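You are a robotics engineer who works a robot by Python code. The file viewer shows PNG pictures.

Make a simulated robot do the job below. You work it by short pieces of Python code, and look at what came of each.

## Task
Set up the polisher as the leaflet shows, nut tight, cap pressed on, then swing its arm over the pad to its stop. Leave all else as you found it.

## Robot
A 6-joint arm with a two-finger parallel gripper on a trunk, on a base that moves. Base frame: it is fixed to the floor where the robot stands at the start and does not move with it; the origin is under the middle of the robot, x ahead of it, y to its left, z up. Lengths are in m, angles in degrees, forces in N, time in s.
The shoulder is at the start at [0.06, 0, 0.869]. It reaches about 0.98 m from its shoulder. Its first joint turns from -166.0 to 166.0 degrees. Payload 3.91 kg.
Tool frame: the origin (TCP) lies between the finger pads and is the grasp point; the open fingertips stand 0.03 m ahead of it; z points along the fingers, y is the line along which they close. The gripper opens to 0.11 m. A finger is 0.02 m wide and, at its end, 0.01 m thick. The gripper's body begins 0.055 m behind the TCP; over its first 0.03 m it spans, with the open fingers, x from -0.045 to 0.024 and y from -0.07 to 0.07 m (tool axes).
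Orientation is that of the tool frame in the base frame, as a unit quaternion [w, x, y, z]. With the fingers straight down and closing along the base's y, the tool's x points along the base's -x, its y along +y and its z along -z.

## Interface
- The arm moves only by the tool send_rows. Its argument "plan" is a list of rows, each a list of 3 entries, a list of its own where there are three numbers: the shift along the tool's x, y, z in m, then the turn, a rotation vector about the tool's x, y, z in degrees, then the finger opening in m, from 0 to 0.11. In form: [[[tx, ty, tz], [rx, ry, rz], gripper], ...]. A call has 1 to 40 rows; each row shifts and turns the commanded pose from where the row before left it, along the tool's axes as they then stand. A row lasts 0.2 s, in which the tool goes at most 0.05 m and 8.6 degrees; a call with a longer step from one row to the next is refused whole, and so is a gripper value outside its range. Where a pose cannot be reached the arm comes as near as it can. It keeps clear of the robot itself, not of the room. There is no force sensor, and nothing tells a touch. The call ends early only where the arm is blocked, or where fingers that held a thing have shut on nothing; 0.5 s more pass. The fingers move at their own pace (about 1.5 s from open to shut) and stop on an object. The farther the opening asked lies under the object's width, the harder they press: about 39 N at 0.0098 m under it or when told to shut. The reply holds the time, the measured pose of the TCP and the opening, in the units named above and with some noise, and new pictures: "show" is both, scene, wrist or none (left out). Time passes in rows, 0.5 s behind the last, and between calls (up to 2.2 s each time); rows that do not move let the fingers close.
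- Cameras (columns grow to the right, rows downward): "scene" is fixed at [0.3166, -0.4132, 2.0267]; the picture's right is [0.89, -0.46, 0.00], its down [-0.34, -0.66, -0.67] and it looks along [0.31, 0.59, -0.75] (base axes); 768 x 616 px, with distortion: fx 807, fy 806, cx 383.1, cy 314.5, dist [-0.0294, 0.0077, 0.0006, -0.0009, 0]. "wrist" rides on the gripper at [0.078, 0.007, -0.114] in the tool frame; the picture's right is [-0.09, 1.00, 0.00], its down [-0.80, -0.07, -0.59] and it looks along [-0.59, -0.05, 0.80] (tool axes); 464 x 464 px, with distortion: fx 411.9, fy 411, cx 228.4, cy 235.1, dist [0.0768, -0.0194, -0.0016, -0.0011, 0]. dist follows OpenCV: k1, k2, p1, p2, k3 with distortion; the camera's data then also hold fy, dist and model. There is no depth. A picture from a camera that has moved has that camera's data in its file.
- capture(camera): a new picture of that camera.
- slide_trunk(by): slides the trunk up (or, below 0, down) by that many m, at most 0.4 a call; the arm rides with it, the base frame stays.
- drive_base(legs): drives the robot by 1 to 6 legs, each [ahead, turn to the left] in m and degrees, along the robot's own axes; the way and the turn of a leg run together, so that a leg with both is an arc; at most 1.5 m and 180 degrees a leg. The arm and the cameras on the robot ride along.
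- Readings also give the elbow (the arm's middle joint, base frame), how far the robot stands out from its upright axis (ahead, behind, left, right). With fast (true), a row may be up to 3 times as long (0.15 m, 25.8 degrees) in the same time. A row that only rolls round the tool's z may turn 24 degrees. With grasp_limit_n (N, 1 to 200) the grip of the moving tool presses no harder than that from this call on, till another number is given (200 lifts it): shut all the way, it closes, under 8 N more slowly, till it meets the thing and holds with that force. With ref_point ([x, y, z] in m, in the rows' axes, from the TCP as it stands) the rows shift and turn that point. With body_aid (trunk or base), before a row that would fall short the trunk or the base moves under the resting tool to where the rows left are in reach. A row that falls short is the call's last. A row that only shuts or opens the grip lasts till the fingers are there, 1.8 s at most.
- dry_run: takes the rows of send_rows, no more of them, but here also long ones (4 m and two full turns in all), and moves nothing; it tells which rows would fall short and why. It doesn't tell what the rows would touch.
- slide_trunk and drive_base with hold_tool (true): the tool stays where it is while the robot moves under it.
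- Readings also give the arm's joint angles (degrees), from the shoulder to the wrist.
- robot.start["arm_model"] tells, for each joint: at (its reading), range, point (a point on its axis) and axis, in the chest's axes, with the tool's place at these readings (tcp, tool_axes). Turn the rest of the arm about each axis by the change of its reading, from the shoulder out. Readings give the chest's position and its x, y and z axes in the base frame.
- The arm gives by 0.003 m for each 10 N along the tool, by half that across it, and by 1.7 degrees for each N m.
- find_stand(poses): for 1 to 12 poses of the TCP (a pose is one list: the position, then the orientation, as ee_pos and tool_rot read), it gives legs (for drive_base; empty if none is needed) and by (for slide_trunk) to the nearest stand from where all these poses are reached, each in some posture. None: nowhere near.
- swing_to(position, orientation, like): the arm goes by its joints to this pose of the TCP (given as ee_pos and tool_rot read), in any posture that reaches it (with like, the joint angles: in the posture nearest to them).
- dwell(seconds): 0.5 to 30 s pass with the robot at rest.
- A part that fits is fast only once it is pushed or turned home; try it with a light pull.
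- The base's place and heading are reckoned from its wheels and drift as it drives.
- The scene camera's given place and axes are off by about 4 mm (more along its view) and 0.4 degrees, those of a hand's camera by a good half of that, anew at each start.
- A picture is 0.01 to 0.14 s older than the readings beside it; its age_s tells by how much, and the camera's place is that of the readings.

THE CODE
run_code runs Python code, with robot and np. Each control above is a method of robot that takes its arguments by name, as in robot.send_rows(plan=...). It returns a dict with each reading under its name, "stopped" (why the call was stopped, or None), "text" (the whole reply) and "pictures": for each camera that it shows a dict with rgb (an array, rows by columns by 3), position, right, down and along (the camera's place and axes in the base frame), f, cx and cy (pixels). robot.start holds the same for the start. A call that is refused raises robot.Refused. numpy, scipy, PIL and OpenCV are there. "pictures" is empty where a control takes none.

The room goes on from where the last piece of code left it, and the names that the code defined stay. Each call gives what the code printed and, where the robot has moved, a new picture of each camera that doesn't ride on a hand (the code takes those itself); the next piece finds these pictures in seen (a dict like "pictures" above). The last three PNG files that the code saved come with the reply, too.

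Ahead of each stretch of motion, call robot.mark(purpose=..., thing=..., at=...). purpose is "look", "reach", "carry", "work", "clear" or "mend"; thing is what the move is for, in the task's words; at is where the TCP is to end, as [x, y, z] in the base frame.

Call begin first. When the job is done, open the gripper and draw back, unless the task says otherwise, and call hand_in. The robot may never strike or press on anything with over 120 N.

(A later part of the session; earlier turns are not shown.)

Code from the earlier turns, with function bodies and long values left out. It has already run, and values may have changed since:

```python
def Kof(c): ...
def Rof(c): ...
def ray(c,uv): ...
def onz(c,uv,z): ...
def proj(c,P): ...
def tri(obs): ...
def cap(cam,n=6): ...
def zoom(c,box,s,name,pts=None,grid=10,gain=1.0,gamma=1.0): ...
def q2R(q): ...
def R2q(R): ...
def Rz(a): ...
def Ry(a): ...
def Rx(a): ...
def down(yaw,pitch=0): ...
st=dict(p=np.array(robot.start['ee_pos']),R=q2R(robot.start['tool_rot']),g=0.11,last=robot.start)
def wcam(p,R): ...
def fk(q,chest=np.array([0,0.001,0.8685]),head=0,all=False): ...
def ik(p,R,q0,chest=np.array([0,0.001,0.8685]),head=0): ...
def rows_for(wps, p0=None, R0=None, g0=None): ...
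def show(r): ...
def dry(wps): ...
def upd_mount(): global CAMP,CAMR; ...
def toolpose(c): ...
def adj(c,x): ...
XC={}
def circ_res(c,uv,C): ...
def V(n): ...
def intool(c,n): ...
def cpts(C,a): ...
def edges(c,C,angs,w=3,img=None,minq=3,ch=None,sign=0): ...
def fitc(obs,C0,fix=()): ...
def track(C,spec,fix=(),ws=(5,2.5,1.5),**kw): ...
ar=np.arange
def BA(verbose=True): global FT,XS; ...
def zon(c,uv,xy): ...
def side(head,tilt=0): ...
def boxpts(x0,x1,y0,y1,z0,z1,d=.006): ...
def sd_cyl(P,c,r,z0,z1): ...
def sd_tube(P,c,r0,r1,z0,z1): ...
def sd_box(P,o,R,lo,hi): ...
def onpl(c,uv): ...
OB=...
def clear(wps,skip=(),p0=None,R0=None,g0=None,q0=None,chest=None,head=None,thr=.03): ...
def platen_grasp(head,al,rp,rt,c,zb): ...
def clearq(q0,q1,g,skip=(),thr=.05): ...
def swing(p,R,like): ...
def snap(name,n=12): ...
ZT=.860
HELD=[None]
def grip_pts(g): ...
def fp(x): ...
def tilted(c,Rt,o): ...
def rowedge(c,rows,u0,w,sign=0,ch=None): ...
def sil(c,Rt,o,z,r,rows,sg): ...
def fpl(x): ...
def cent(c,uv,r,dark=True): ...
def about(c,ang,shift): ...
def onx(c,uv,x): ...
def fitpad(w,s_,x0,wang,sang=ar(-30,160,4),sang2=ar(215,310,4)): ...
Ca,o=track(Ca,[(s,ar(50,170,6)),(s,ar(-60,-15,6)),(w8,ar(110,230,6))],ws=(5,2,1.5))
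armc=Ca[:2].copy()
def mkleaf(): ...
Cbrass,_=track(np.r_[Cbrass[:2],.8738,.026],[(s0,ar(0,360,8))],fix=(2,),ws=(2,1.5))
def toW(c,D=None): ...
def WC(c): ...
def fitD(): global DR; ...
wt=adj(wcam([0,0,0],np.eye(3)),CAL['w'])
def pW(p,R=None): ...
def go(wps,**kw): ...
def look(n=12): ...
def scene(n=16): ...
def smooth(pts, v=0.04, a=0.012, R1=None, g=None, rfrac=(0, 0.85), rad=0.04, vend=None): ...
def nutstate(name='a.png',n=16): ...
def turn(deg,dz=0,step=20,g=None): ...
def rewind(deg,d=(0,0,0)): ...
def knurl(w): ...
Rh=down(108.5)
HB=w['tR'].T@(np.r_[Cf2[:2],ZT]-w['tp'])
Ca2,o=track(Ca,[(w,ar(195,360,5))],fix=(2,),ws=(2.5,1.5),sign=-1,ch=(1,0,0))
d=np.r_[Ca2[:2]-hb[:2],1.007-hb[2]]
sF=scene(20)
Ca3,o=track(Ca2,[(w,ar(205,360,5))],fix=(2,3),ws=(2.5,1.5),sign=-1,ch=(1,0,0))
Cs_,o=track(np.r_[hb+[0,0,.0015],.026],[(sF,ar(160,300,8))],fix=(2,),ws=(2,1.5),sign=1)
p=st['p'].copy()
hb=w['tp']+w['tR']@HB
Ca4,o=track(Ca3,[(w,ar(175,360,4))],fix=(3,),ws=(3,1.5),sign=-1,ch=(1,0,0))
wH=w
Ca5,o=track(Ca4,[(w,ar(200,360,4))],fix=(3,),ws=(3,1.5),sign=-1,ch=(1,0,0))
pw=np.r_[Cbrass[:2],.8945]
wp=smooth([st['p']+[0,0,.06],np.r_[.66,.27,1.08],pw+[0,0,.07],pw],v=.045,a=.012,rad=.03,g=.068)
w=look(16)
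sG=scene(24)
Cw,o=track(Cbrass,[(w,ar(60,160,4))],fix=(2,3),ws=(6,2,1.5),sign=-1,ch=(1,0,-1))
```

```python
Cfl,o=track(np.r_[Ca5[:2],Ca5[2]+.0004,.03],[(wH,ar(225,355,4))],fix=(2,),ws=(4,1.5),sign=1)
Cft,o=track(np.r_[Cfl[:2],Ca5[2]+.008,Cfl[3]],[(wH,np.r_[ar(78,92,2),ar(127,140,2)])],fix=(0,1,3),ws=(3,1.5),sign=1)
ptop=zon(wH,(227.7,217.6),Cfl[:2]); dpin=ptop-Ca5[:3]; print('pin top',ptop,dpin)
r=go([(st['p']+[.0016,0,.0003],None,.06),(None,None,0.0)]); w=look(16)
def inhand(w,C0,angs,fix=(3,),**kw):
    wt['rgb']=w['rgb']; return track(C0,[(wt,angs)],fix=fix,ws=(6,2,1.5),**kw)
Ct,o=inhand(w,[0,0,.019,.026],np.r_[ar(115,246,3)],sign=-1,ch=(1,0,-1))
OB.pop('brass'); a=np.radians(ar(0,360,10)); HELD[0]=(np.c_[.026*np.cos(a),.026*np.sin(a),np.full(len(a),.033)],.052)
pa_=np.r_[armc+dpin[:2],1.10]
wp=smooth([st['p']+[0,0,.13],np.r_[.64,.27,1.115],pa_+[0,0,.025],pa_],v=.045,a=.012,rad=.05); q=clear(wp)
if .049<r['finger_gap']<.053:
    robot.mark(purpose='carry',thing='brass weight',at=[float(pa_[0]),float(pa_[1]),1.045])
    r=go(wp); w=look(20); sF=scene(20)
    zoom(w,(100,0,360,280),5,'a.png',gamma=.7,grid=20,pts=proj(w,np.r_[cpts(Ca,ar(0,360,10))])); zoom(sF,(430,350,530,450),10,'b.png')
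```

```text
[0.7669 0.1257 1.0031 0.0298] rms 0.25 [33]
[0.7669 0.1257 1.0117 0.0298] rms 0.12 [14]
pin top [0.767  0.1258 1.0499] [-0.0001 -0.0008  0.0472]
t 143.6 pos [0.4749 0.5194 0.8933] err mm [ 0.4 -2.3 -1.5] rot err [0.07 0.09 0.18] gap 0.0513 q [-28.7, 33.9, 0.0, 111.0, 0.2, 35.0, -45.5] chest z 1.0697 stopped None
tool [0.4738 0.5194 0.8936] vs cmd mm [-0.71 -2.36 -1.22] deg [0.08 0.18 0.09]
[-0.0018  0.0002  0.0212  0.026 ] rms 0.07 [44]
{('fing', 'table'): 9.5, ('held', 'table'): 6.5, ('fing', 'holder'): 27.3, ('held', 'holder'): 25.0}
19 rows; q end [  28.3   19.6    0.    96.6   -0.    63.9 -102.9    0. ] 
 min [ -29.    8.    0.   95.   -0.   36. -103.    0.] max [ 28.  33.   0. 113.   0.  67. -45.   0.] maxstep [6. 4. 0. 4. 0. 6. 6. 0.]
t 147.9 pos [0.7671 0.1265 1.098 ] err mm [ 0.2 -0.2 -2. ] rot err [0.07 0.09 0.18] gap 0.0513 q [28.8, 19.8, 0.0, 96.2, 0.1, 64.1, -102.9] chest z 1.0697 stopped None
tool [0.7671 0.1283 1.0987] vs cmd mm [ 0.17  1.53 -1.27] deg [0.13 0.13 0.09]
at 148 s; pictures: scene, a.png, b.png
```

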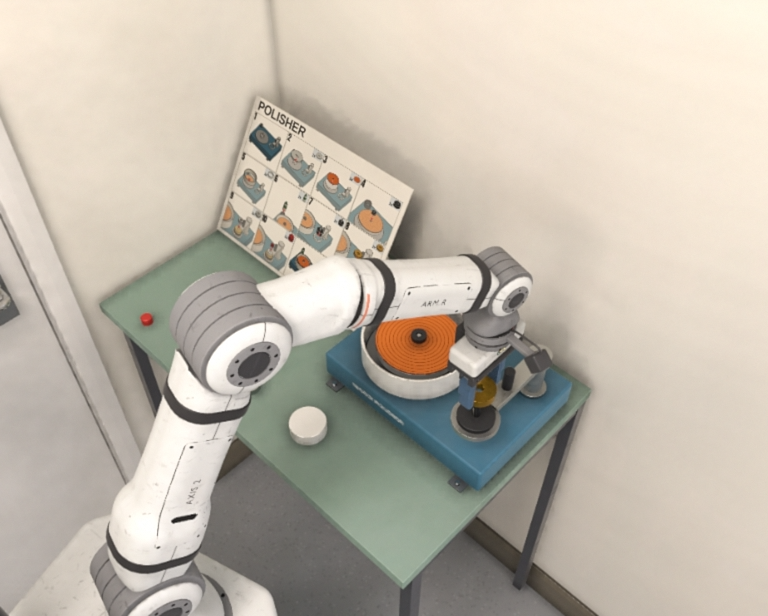

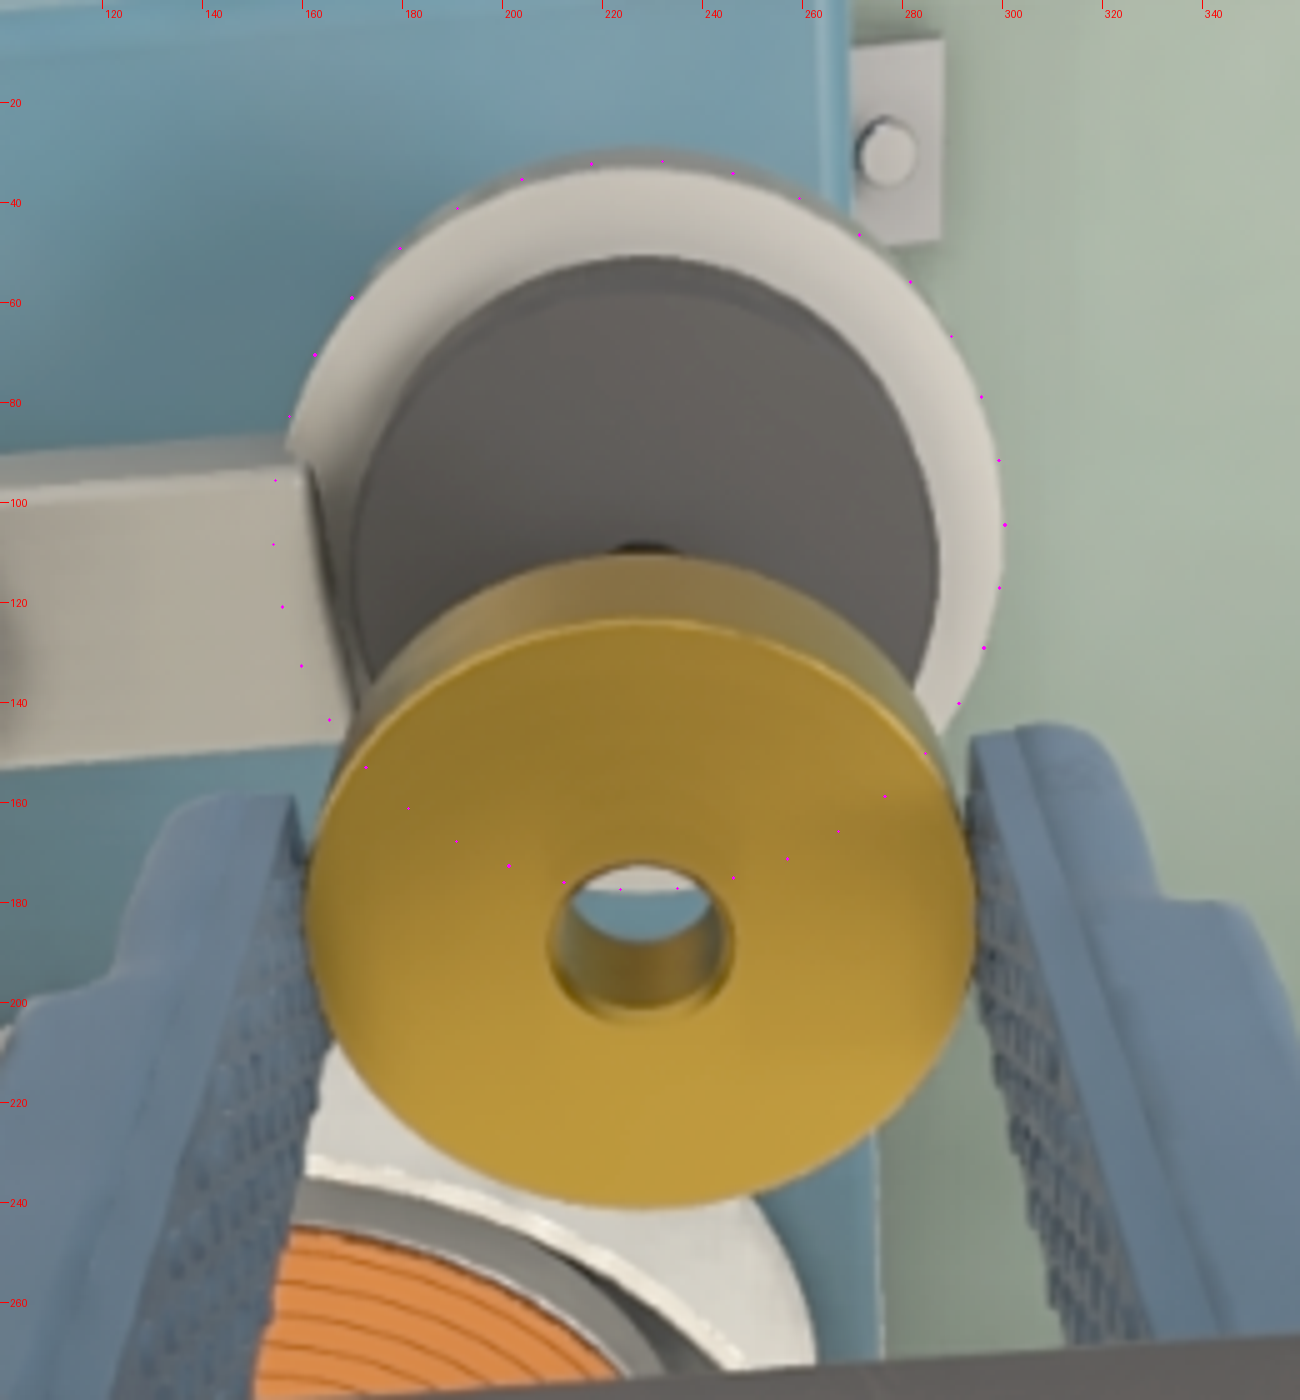

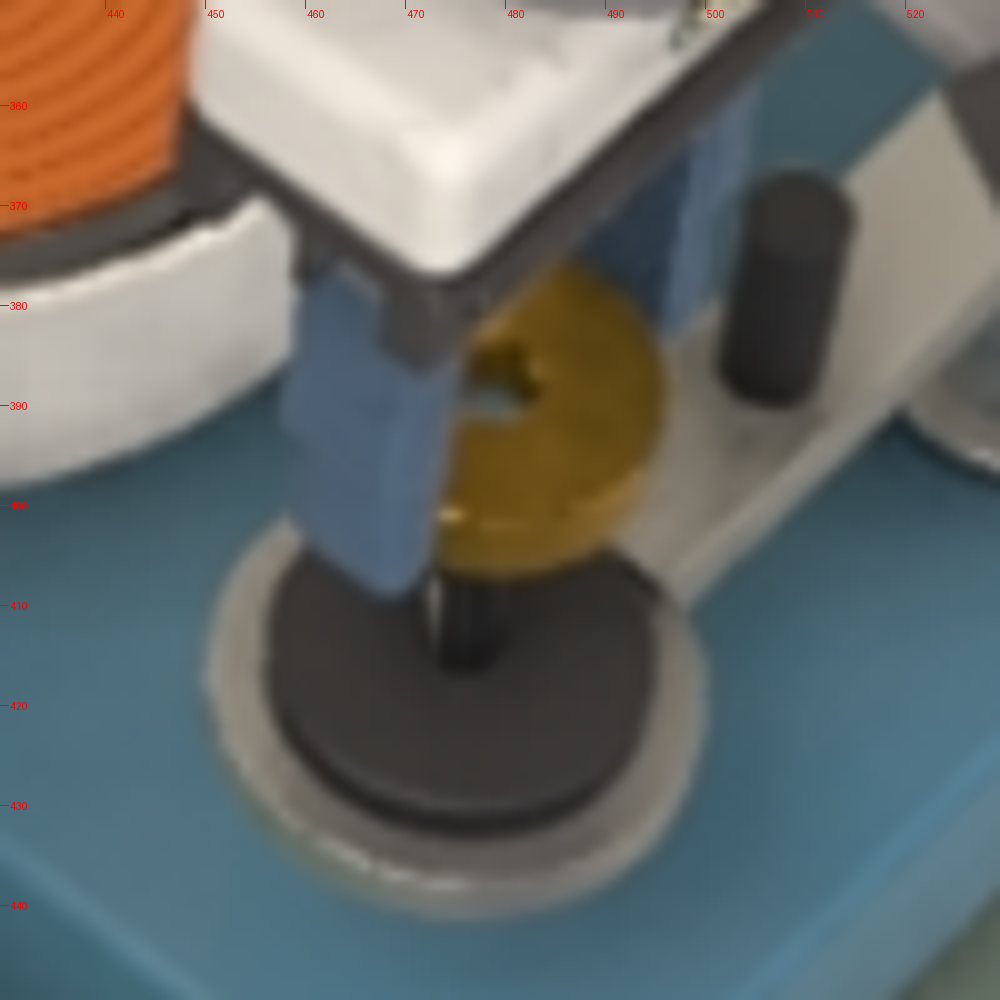

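```python
def pinoff(w,B):
    C1,_=track(np.r_[armc,1.0035,.0381],[(w,ar(200,360,4))],fix=(2,3),ws=(5,2,1.5),sign=-1,ch=(1,0,0))
    C2,_=track(C1,[(w,ar(180,360,4))],fix=(3,),ws=(1.5,1.5),sign=-1,ch=(1,0,0))
    b=w['tp']+w['tR']@B; o1=b-C1[:3]-dpin; o2=b-C2[:3]-dpin; print('rel pin top mm',o1*1e3,o2*1e3); return (o1+o2)/2
Cfs,o=track(np.r_[armc,1.0043,.0298],[(sG,ar(170,300,5))],fix=(2,3),ws=(2,1.5),sign=1)
lat=np.array([.768,-.64])
WB=np.array([-.0007,.0002,.0335])
off=pinoff(w,WB)
b=w['tp']+w['tR']@WB
Cs_,o=track(np.r_[b[:2],b[2]+.0138,.0258],[(sF,ar(-35,35,5))],fix=(2,3),ws=(2,1.5),sign=1,ch=(0,0,1)); print('scene off',(Cs_[:2]-Cfs[:2])*1e3,'lat',(Cs_[:2]-Cfs[:2])@lat*1e3,off[:2]@lat*1e3)
r=go(smooth([st['p']+np.r_[-off[:2]*.8,.002-off[2]]],v=.006,a=.004)); w=look(20); sF=scene(20)
off=pinoff(w,WB); b=w['tp']+w['tR']@WB
Cs_,o=track(np.r_[b[:2],b[2]+.0138,.0258],[(sF,ar(-35,35,5))],fix=(2,3),ws=(2,1.5),sign=1,ch=(0,0,1)); print('scene off',(Cs_[:2]-Cfs[:2])*1e3,'lat',(Cs_[:2]-Cfs[:2])@lat*1e3,off[:2]@lat*1e3)
zoom(w,(130,20,330,260),5,'a.png',gamma=.7,grid=20)
```

```text
[0.7663 0.1272 1.0043 0.0298] rms 0.09 [26]
[0.7668 0.1283 1.0035 0.0381] rms 0.19 [39]
[0.7668 0.1284 1.0029 0.0381] rms 0.17 [44]
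rel pin top mm [-0.1159  1.5339 14.4853] [-0.0992  1.4418 15.0624]
[0.7654 0.1295 1.079  0.0258] rms 0.36 [13]
scene off [-0.8253  2.3737] lat -2.152986393394489 -1.0348053334963687
t 149.1 pos [0.7691 0.1261 1.0869] err mm [ 2.2  0.6 -0.3] rot err [0.07 0.09 0.18] gap 0.0513 q [29.0, 20.4, 0.0, 97.2, 0.1, 62.5, -103.0] chest z 1.0697 stopped None
tool [0.7677 0.1261 1.0868] vs cmd mm [ 0.72  0.53 -0.42] deg [0.03 0.18 0.08]
[0.7668 0.1271 1.0035 0.0381] rms 0.25 [39]
[0.7668 0.1273 1.0027 0.0381] rms 0.30 [45]
rel pin top mm [0.4742 0.4323 2.5657] [0.5146 0.2994 3.3659]
[0.7669 0.1295 1.0671 0.0258] rms 0.49 [13]
scene off [0.6438 2.3462] lat -1.0071237026370528 0.1455089614183844
at 149 s; pictures: scene, a.png
```

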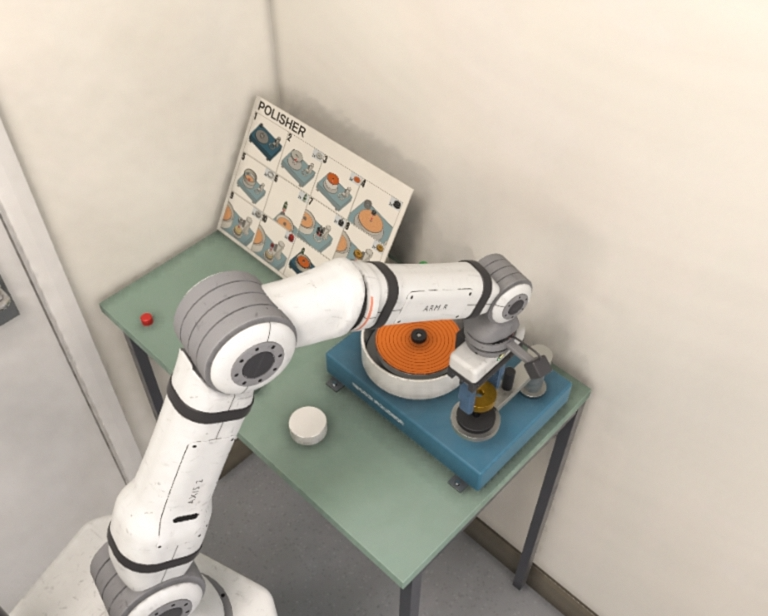

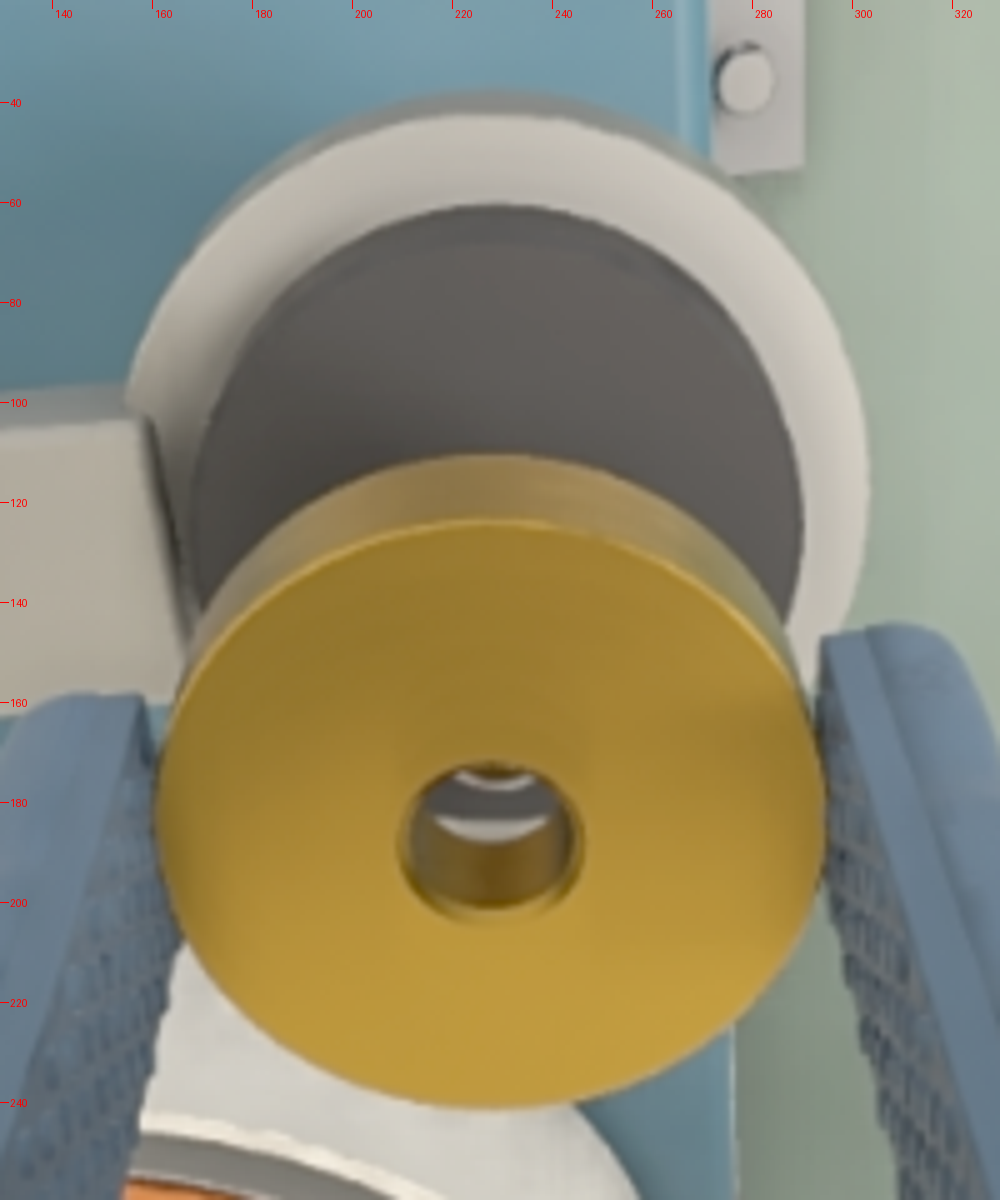

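```python
p=st['p'].copy()
r=go([(p+[-.0003,-.0007,-.0015],None,None),(p+[-.0003,-.0007,-.010],None,None,.0022)]); w=look(16); off=pinoff(w,WB)
zoom(w,(150,100,310,250),6,'b.png',gamma=.7,grid=20)
if off[2]<-.0055:
    r=go(smooth([st['p']+[0,0,-.0383-off[2]]],v=.007,a=.004)); w=look(16); off=pinoff(w,WB)
    zoom(w,(130,40,330,260),5,'a.png',gamma=.7,grid=20)
```

```text
t 150.6 pos [0.7688 0.1231 1.0773] err mm [ 2.1 -1.7  0.1] rot err [0.07 0.09 0.18] gap 0.0513 q [29.1, 20.8, 0.0, 98.3, 0.1, 60.9, -103.2] chest z 1.0697 stopped None
tool [0.7648 0.1248 1.0768] vs cmd mm [-1.92 -0.1  -0.41] deg [0.13 0.09 0.1 ]
[0.765  0.1274 1.0035 0.0381] rms 0.21 [39]
[0.7649 0.1275 1.0032 0.0381] rms 0.19 [42]
rel pin top mm [-0.5278 -1.1381 -7.4254] [-0.4946 -1.1913 -7.0978]
t 152.1 pos [0.7671 0.1242 1.0464] err mm [ 0.4 -0.6  0.2] rot err [0.07 0.09 0.18] gap 0.0513 q [29.0, 22.7, 0.0, 100.6, 0.1, 56.8, -103.1] chest z 1.0697 stopped None
tool [0.7671 0.1262 1.0466] vs cmd mm [0.38 1.31 0.4 ] deg [0.01 0.2  0.01]
[0.7668 0.1284 1.0035 0.0381] rms 0.20 [37]
[0.7668 0.1283 1.0038 0.0381] rms 0.24 [38]
rel pin top mm [ -0.0959  -0.7594 -37.6569] [ -0.0994  -0.6801 -37.9875]
at 152 s; pictures: scene, b.png, a.png
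```

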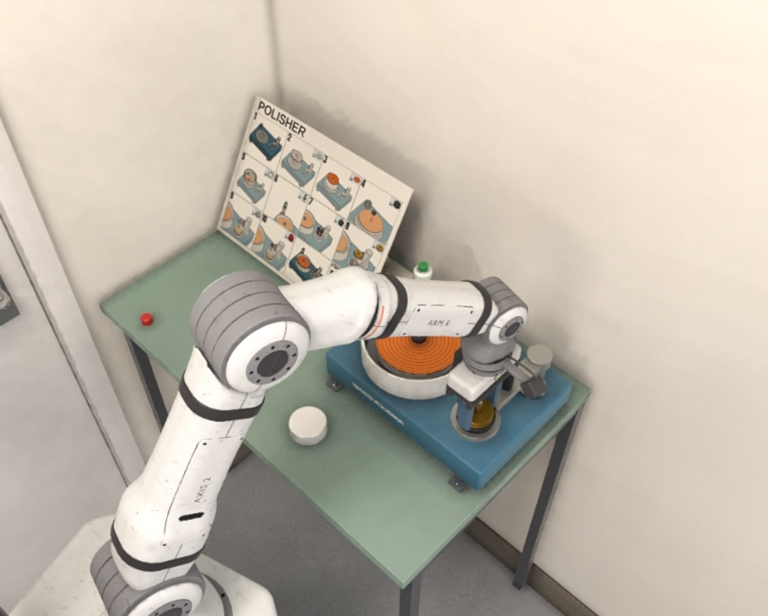

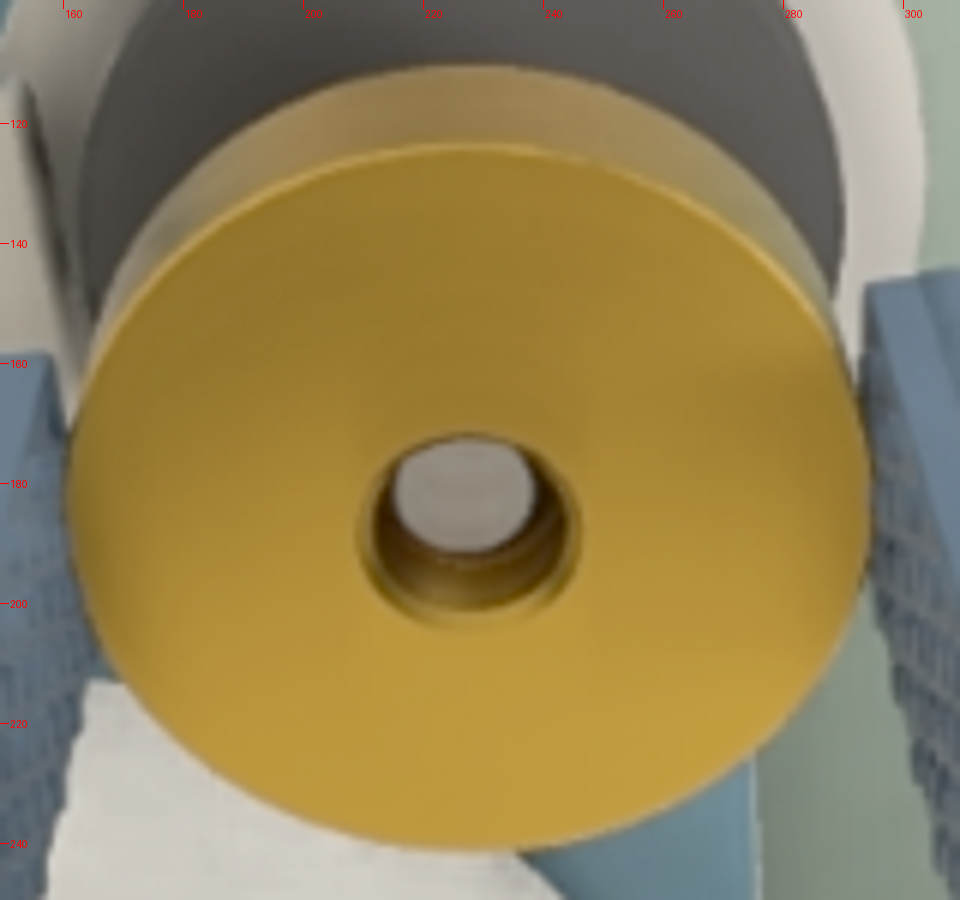

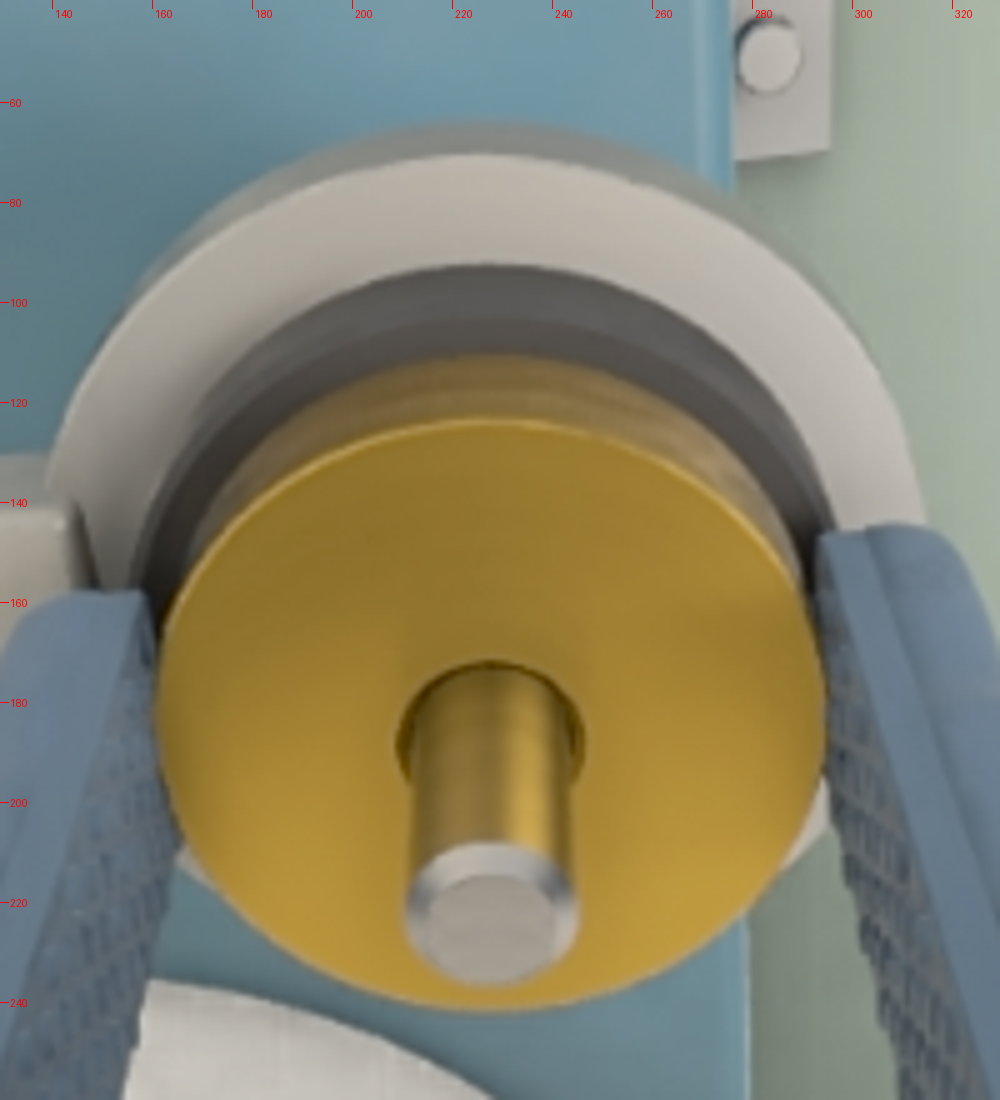

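```python
robot.mark(purpose='clear',thing='brass weight',at=[float(x) for x in st['p']+[0,0,.05]])
r=go([(None,None,.06)]); w=look(16); wH2=w; HELD[0]=None
def ringpin(w):
    C,_=track(np.r_[armc,1.0035,.0381],[(w,ar(205,360,4))],fix=(3,),ws=(4,1.5,1.5),sign=-1,ch=(1,0,0))
    F,_=track(np.r_[C[:2],C[2]+.0004,.0298],[(w,ar(225,355,4))],fix=(2,3),ws=(4,1.5),sign=1); print('holder rel ring mm',(F-C)[:2]*1e3); return C,F
C_,F_=ringpin(w); dpin[:2]=(F_-C_)[:2]
zoom(w,(130,40,330,260),5,'b.png',gamma=.7,grid=20)
OB['holder']=lambda P:np.minimum.reduce([sd_cyl(P,armc,.03,.98,1.013),sd_cyl(P,armc,.026,.98,1.026),sd_cyl(P,armc,.006,1,1.051)])
Cst=XC['steel']; pw=np.r_[Cst[:2]+[.0012,.0006],.895]
wp=smooth([st['p']+[0,0,.06],np.r_[.66,.25,1.075],pw+[0,0,.07],pw],v=.045,a=.012,rad=.03); q=clear(wp)
robot.mark(purpose='reach',thing='steel weight',at=[float(x) for x in pw])
r=go(wp); w=look(16); sG=scene(24)
Cw,o=track(Cst,[(w,ar(40,180,4))],fix=(2,3),ws=(6,2,1.5),sign=-1); ot=w['tR'].T@(Cw[:3]-w['tp']); print(ot)
zoom(w,(110,60,350,260),5,'a.png',grid=20,pts=o[0])
```

```text
t 152.9 pos [0.7667 0.1246 1.0462] err mm [ 0.1 -0.3  0. ] rot err [0.07 0.09 0.18] gap 0.06 q [29.0, 22.8, 0.0, 100.6, 0.1, 56.8, -103.1] chest z 1.0697 stopped None
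tool [0.7667 0.1266 1.0463] vs cmd mm [0.07 1.72 0.11] deg [0.02 0.19 0.02]
[0.767  0.1283 1.004  0.0381] rms 0.29 [39]
[0.7664 0.1276 1.0044 0.0298] rms 0.35 [32]
holder rel ring mm [-0.5342 -0.7378]
{('fing', 'arm'): 12.8, ('fing', 'holder'): 2.8, ('fing', 'steel'): 10.2, ('fing', 'table'): 5.0}
17 rows; q end [-21.6  29.7   0.  119.6   0.   30.7 -53.    0. ] 
 min [ -22.   11.    0.   98.   -0.   31. -103.    0.] max [ 29.  30.   0. 120.   0.  63. -53.   0.] maxstep [5. 3. 0. 5. 0. 4. 5. 0.]
t 156.7 pos [0.5069 0.4478 0.8939] err mm [-0.2 -1.9 -1.1] rot err [0.07 0.09 0.18] gap 0.06 q [-21.1, 29.7, 0.0, 119.6, 0.3, 30.7, -53.2] chest z 1.0697 stopped None
tool [0.5035 0.4481 0.8939] vs cmd mm [-3.53 -1.55 -1.14] deg [ 0.08  0.12 -0.04]
[0.5042 0.4471 0.8738 0.0187] rms 0.16 [35]
[ 0.0013 -0.0003  0.02  ]
at 157 s; pictures: scene, b.png, a.png
```

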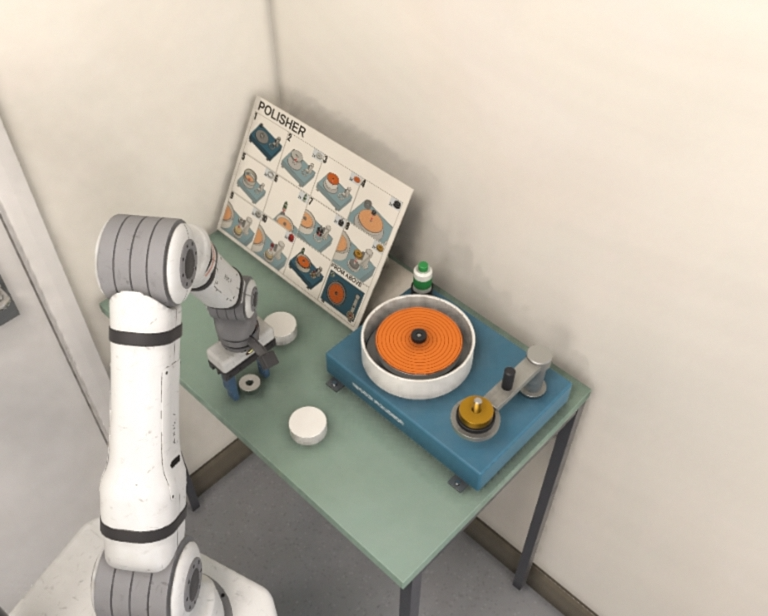

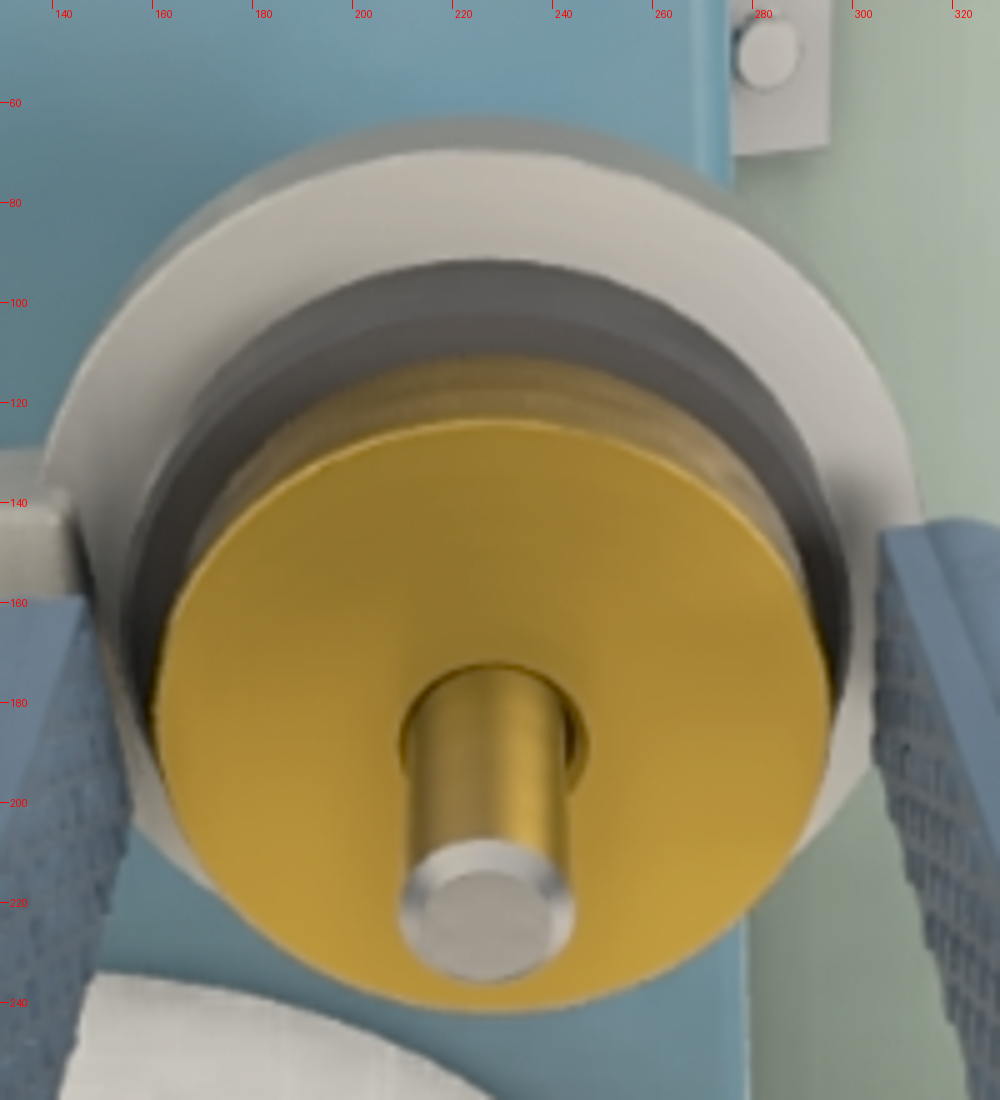

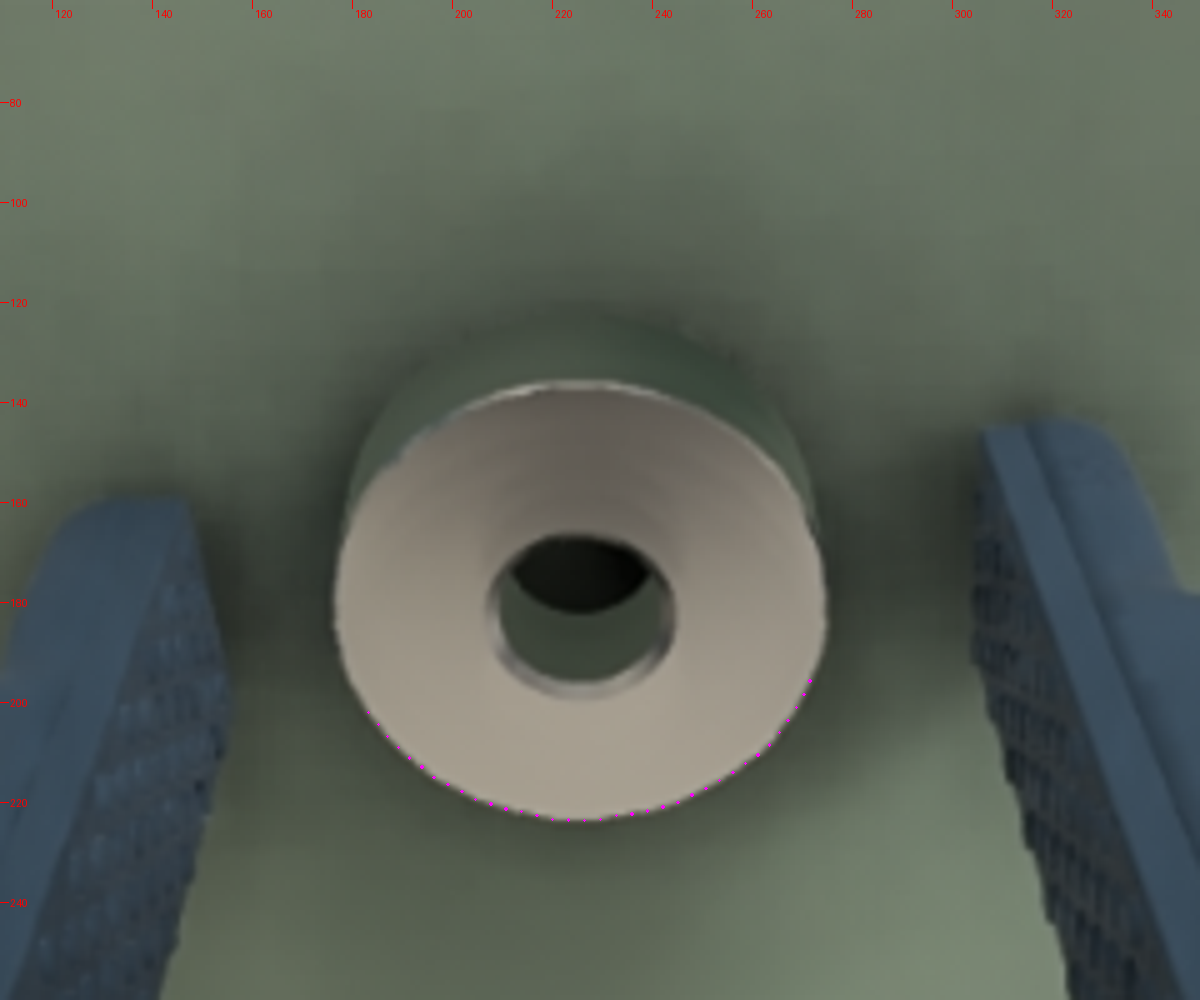

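```python
r=go([(None,None,0.0)]); w=look(16)
Ct,o=inhand(w,[0.001,0,.02,.0187],ar(120,241,3),fix=(2,3),sign=-1)
WB=np.array([Ct[0]-.0004,Ct[1],.0338])
OB.pop('steel'); a=np.radians(ar(0,360,10)); HELD[0]=(np.c_[.019*np.cos(a),.019*np.sin(a),np.full(len(a),.034)],.038)
pa_=np.r_[armc+dpin[:2]+[0,-.0008],1.0575]-Rh@WB
wp=smooth([st['p']+[0,0,.13],np.r_[.65,.25,1.11],pa_+[0,0,.028],pa_],v=.045,a=.012,rad=.05); q=clear(wp)
if .035<r['finger_gap']<.039:
    robot.mark(purpose='carry',thing='steel weight',at=[float(pa_[0]),float(pa_[1]),1.06])
    r=go(wp); w=look(20); off=pinoff(w,WB)
    zoom(w,(130,20,330,260),5,'a.png',gamma=.7,grid=20)
```

```text
t 157.8 pos [0.5071 0.4481 0.8938] err mm [ 0.  -1.6 -1.2] rot err [0.07 0.09 0.18] gap 0.0362 q [-21.1, 29.8, 0.0, 119.5, 0.3, 30.7, -53.2] chest z 1.0697 stopped None
tool [0.5037 0.4484 0.8937] vs cmd mm [-3.37 -1.3  -1.27] deg [ 0.05  0.14 -0.05]
[0.0014 0.0003 0.02   0.0187] rms 0.12 [41]
{('fing', 'table'): 9.8, ('held', 'table'): 5.8, ('held', 'holder'): 13.7, ('fing', 'holder'): 16.1}
17 rows; q end [  28.3   20.     0.    97.4   -0.    62.6 -102.9    0. ] 
 min [ -22.    8.    0.   96.   -0.   32. -103.    0.] max [ 28.  29.   0. 119.   0.  66. -53.   0.] maxstep [6. 5. 0. 4. 0. 6. 6. 0.]
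t 161.5 pos [0.7667 0.1266 1.0927] err mm [ 0.3 -0.5  1.4] rot err [0.07 0.09 0.18] gap 0.0362 q [28.8, 19.9, 0.0, 97.2, 0.1, 63.0, -102.8] chest z 1.0697 stopped None
tool [0.7657 0.128  1.0913] vs cmd mm [-0.7   0.97  0.01] deg [0.03 0.2  0.16]
[0.767  0.1282 1.0035 0.0381] rms 0.31 [40]
[0.767  0.1284 1.0024 0.0381] rms 0.19 [44]
rel pin top mm [-0.8394 -0.4048  6.7663] [-0.7919 -0.5643  7.8195]
at 162 s; pictures: scene, a.png
```

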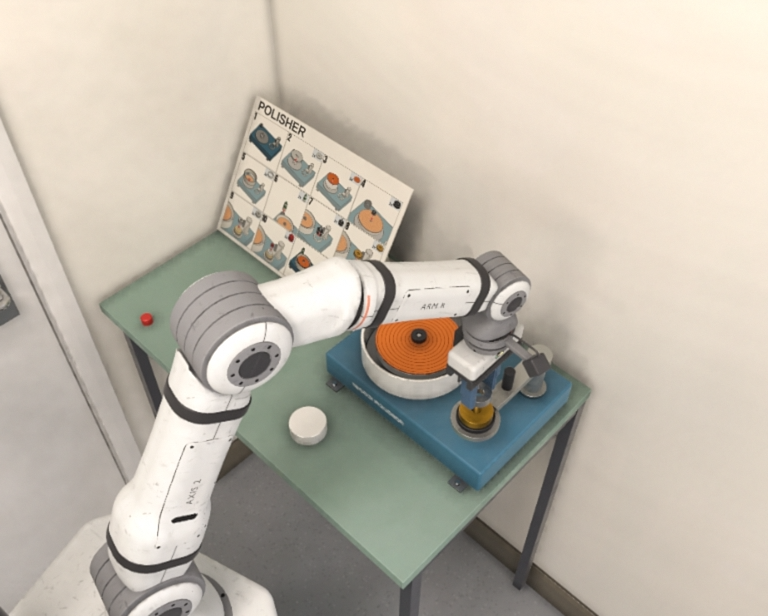

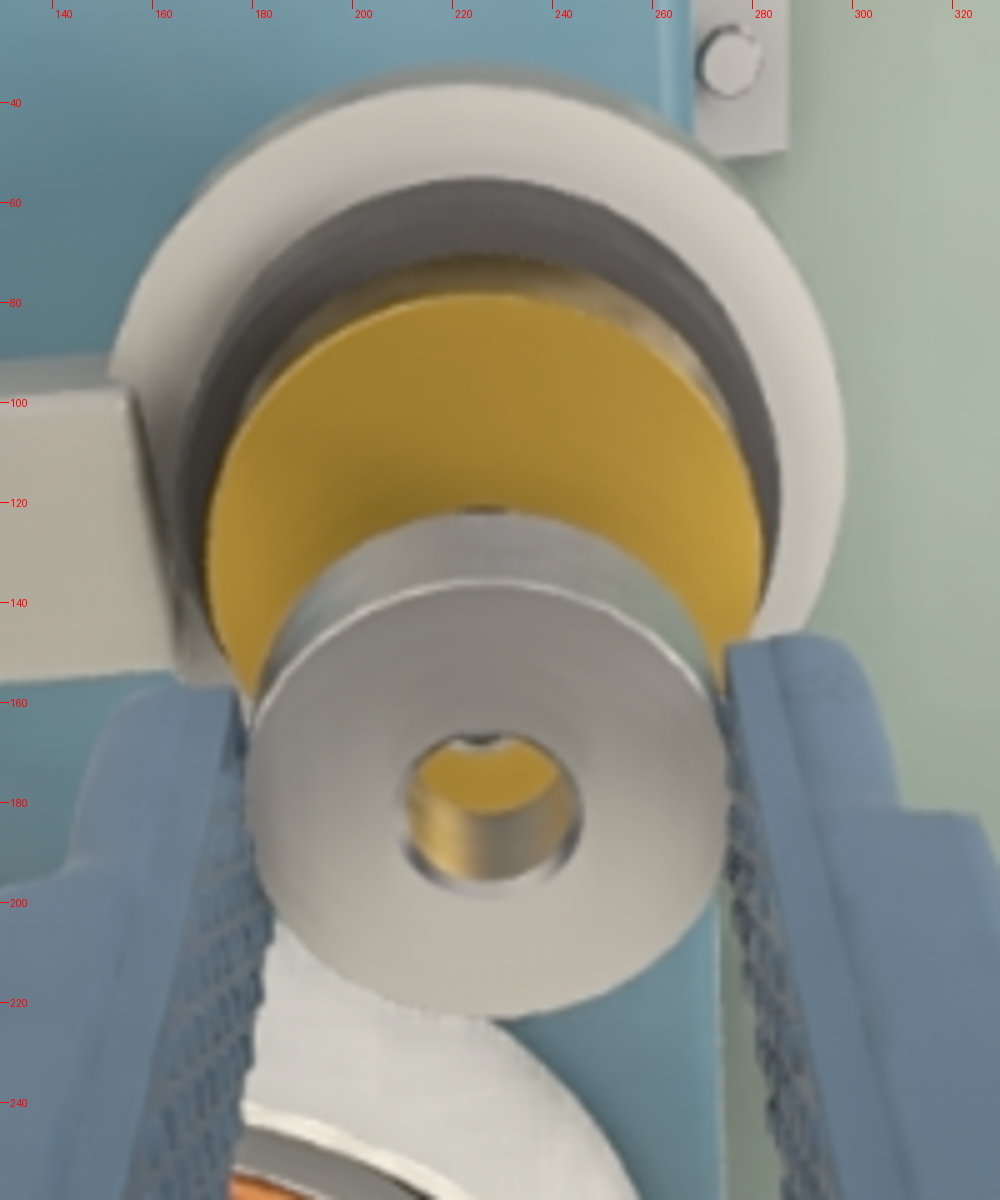

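```python
p=st['p'].copy()
r=go([(p+[.0006,.0001,-.005],None,None,.003),(p+[.0006,.0001,-.014],None,None,.0023)]); w=look(16); off=pinoff(w,WB)
zoom(w,(150,100,310,250),6,'b.png',gamma=.7,grid=20)
if off[2]<-.005:
    r=go(smooth([st['p']+[0,0,-.0245-off[2]]],v=.006,a=.004)); w=look(16); off=pinoff(w,WB)
    zoom(w,(130,40,330,260),5,'a.png',gamma=.7,grid=20)
Ccap,o=track(np.r_[onz(sG,(145.8,316.6),.876),.0105],[(sG,ar(-10,180,10))],fix=(2,),ws=(2,1.5),ch=(1,-1,0),sign=-1)
Ccb,o2=track(np.r_[Ccap[:2],ZT,.0105],[(sG,ar(190,350,10))],fix=(2,3),ws=(2,1.5),ch=(1,-1,0),sign=-1)
zoom(sG,(130,300,165,335),24,'c.png',pts=np.r_[o[0],o2[0]])
```

```text
t 163.1 pos [0.768  0.127  1.0775] err mm [ 1.  -0.2  0.2] rot err [-0.05  0.32  0.18] gap 0.0362 q [28.7, 21.0, 0.0, 98.1, 0.0, 61.2, -102.7] chest z 1.0696 stopped None
tool [0.7663 0.1275 1.0765] vs cmd mm [-0.69  0.36 -0.85] deg [-0.05  0.34  0.03]
[0.7664 0.1265 1.0035 0.0381] rms 0.25 [40]
[0.7663 0.1267 1.0027 0.0381] rms 0.19 [45]
rel pin top mm [ 0.3412  0.6988 -8.0927] [ 0.395   0.5657 -7.2594]
t 164.5 pos [0.7689 0.1274 1.0611] err mm [1.9 0.3 0.6] rot err [0.23 0.12 0.18] gap 0.0362 q [28.8, 21.9, 0.0, 99.2, 0.2, 59.0, -102.9] chest z 1.0697 stopped None
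tool [0.7672 0.127  1.0618] vs cmd mm [ 0.19 -0.19  1.36] deg [0.17 0.28 0.06]
[0.7664 0.1268 1.0035 0.0381] rms 0.21 [39]
[0.7664 0.1268 1.0034 0.0381] rms 0.22 [44]
rel pin top mm [  1.2004   0.0493 -22.7159] [  1.2053   0.0398 -22.6438]
Traceback (most recent call last):
  File "code12", line 28, in f
    C=C0.copy();C[fr]=x; return np.concatenate([circ_res(c,uv,C) for c,uv in obs])
                                                ~~~~~~~~^^^^^^^^
  File "code11", line 16, in circ_res
    P=onz(c,uv,C[2]).reshape(-1,3); a=np.arctan2(P[:,1]-C[1],P[:,0]-C[0])
      ~~~^^^^^^^^^^^
  File "code2", line 15, in onz
    d=ray(c,uv); o=np.array(c['position']); r=o+d*((z-o[2])/d[:,2])[:,None]
  File "code2", line 11, in ray
    n=cv2.undistortPointsIter(uv,Kof(c),np.array(c['dist'],float),None,None,(3,50,1e-9)).reshape(-1,2)
      ~~~~~~~~~~~~~~~~~~~~~~~^^^^^^^^^^^^^^^^^^^^^^^^^^^^^^^^^^^^^^^^^^^^^^^^^^^^^^^^^^^
cv2.error: OpenCV(4.12.0) /io/opencv/modules/calib3d/src/undistort.dispatch.cpp:347: error: (-215:Assertion failed) CV_IS_MAT(_src) && CV_IS_MAT(_dst) && (_src->rows == 1 || _src->cols == 1) && (_dst->rows == 1 || _dst->cols == 1) && _src->cols + _src->rows - 1 == _dst->rows + _dst->cols - 1 && (CV_MAT_TYPE(_src->type) == CV_32FC2 || CV_MAT_TYPE(_src->type) == CV_64FC2) && (CV_MAT_TYPE(_dst->type) == CV_32FC2 || CV_MAT_TYPE(_dst->type) == CV_64FC2) in function 'cvUndistortPointsInternal'
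at 165 s; pictures: scene, b.png, a.png
```

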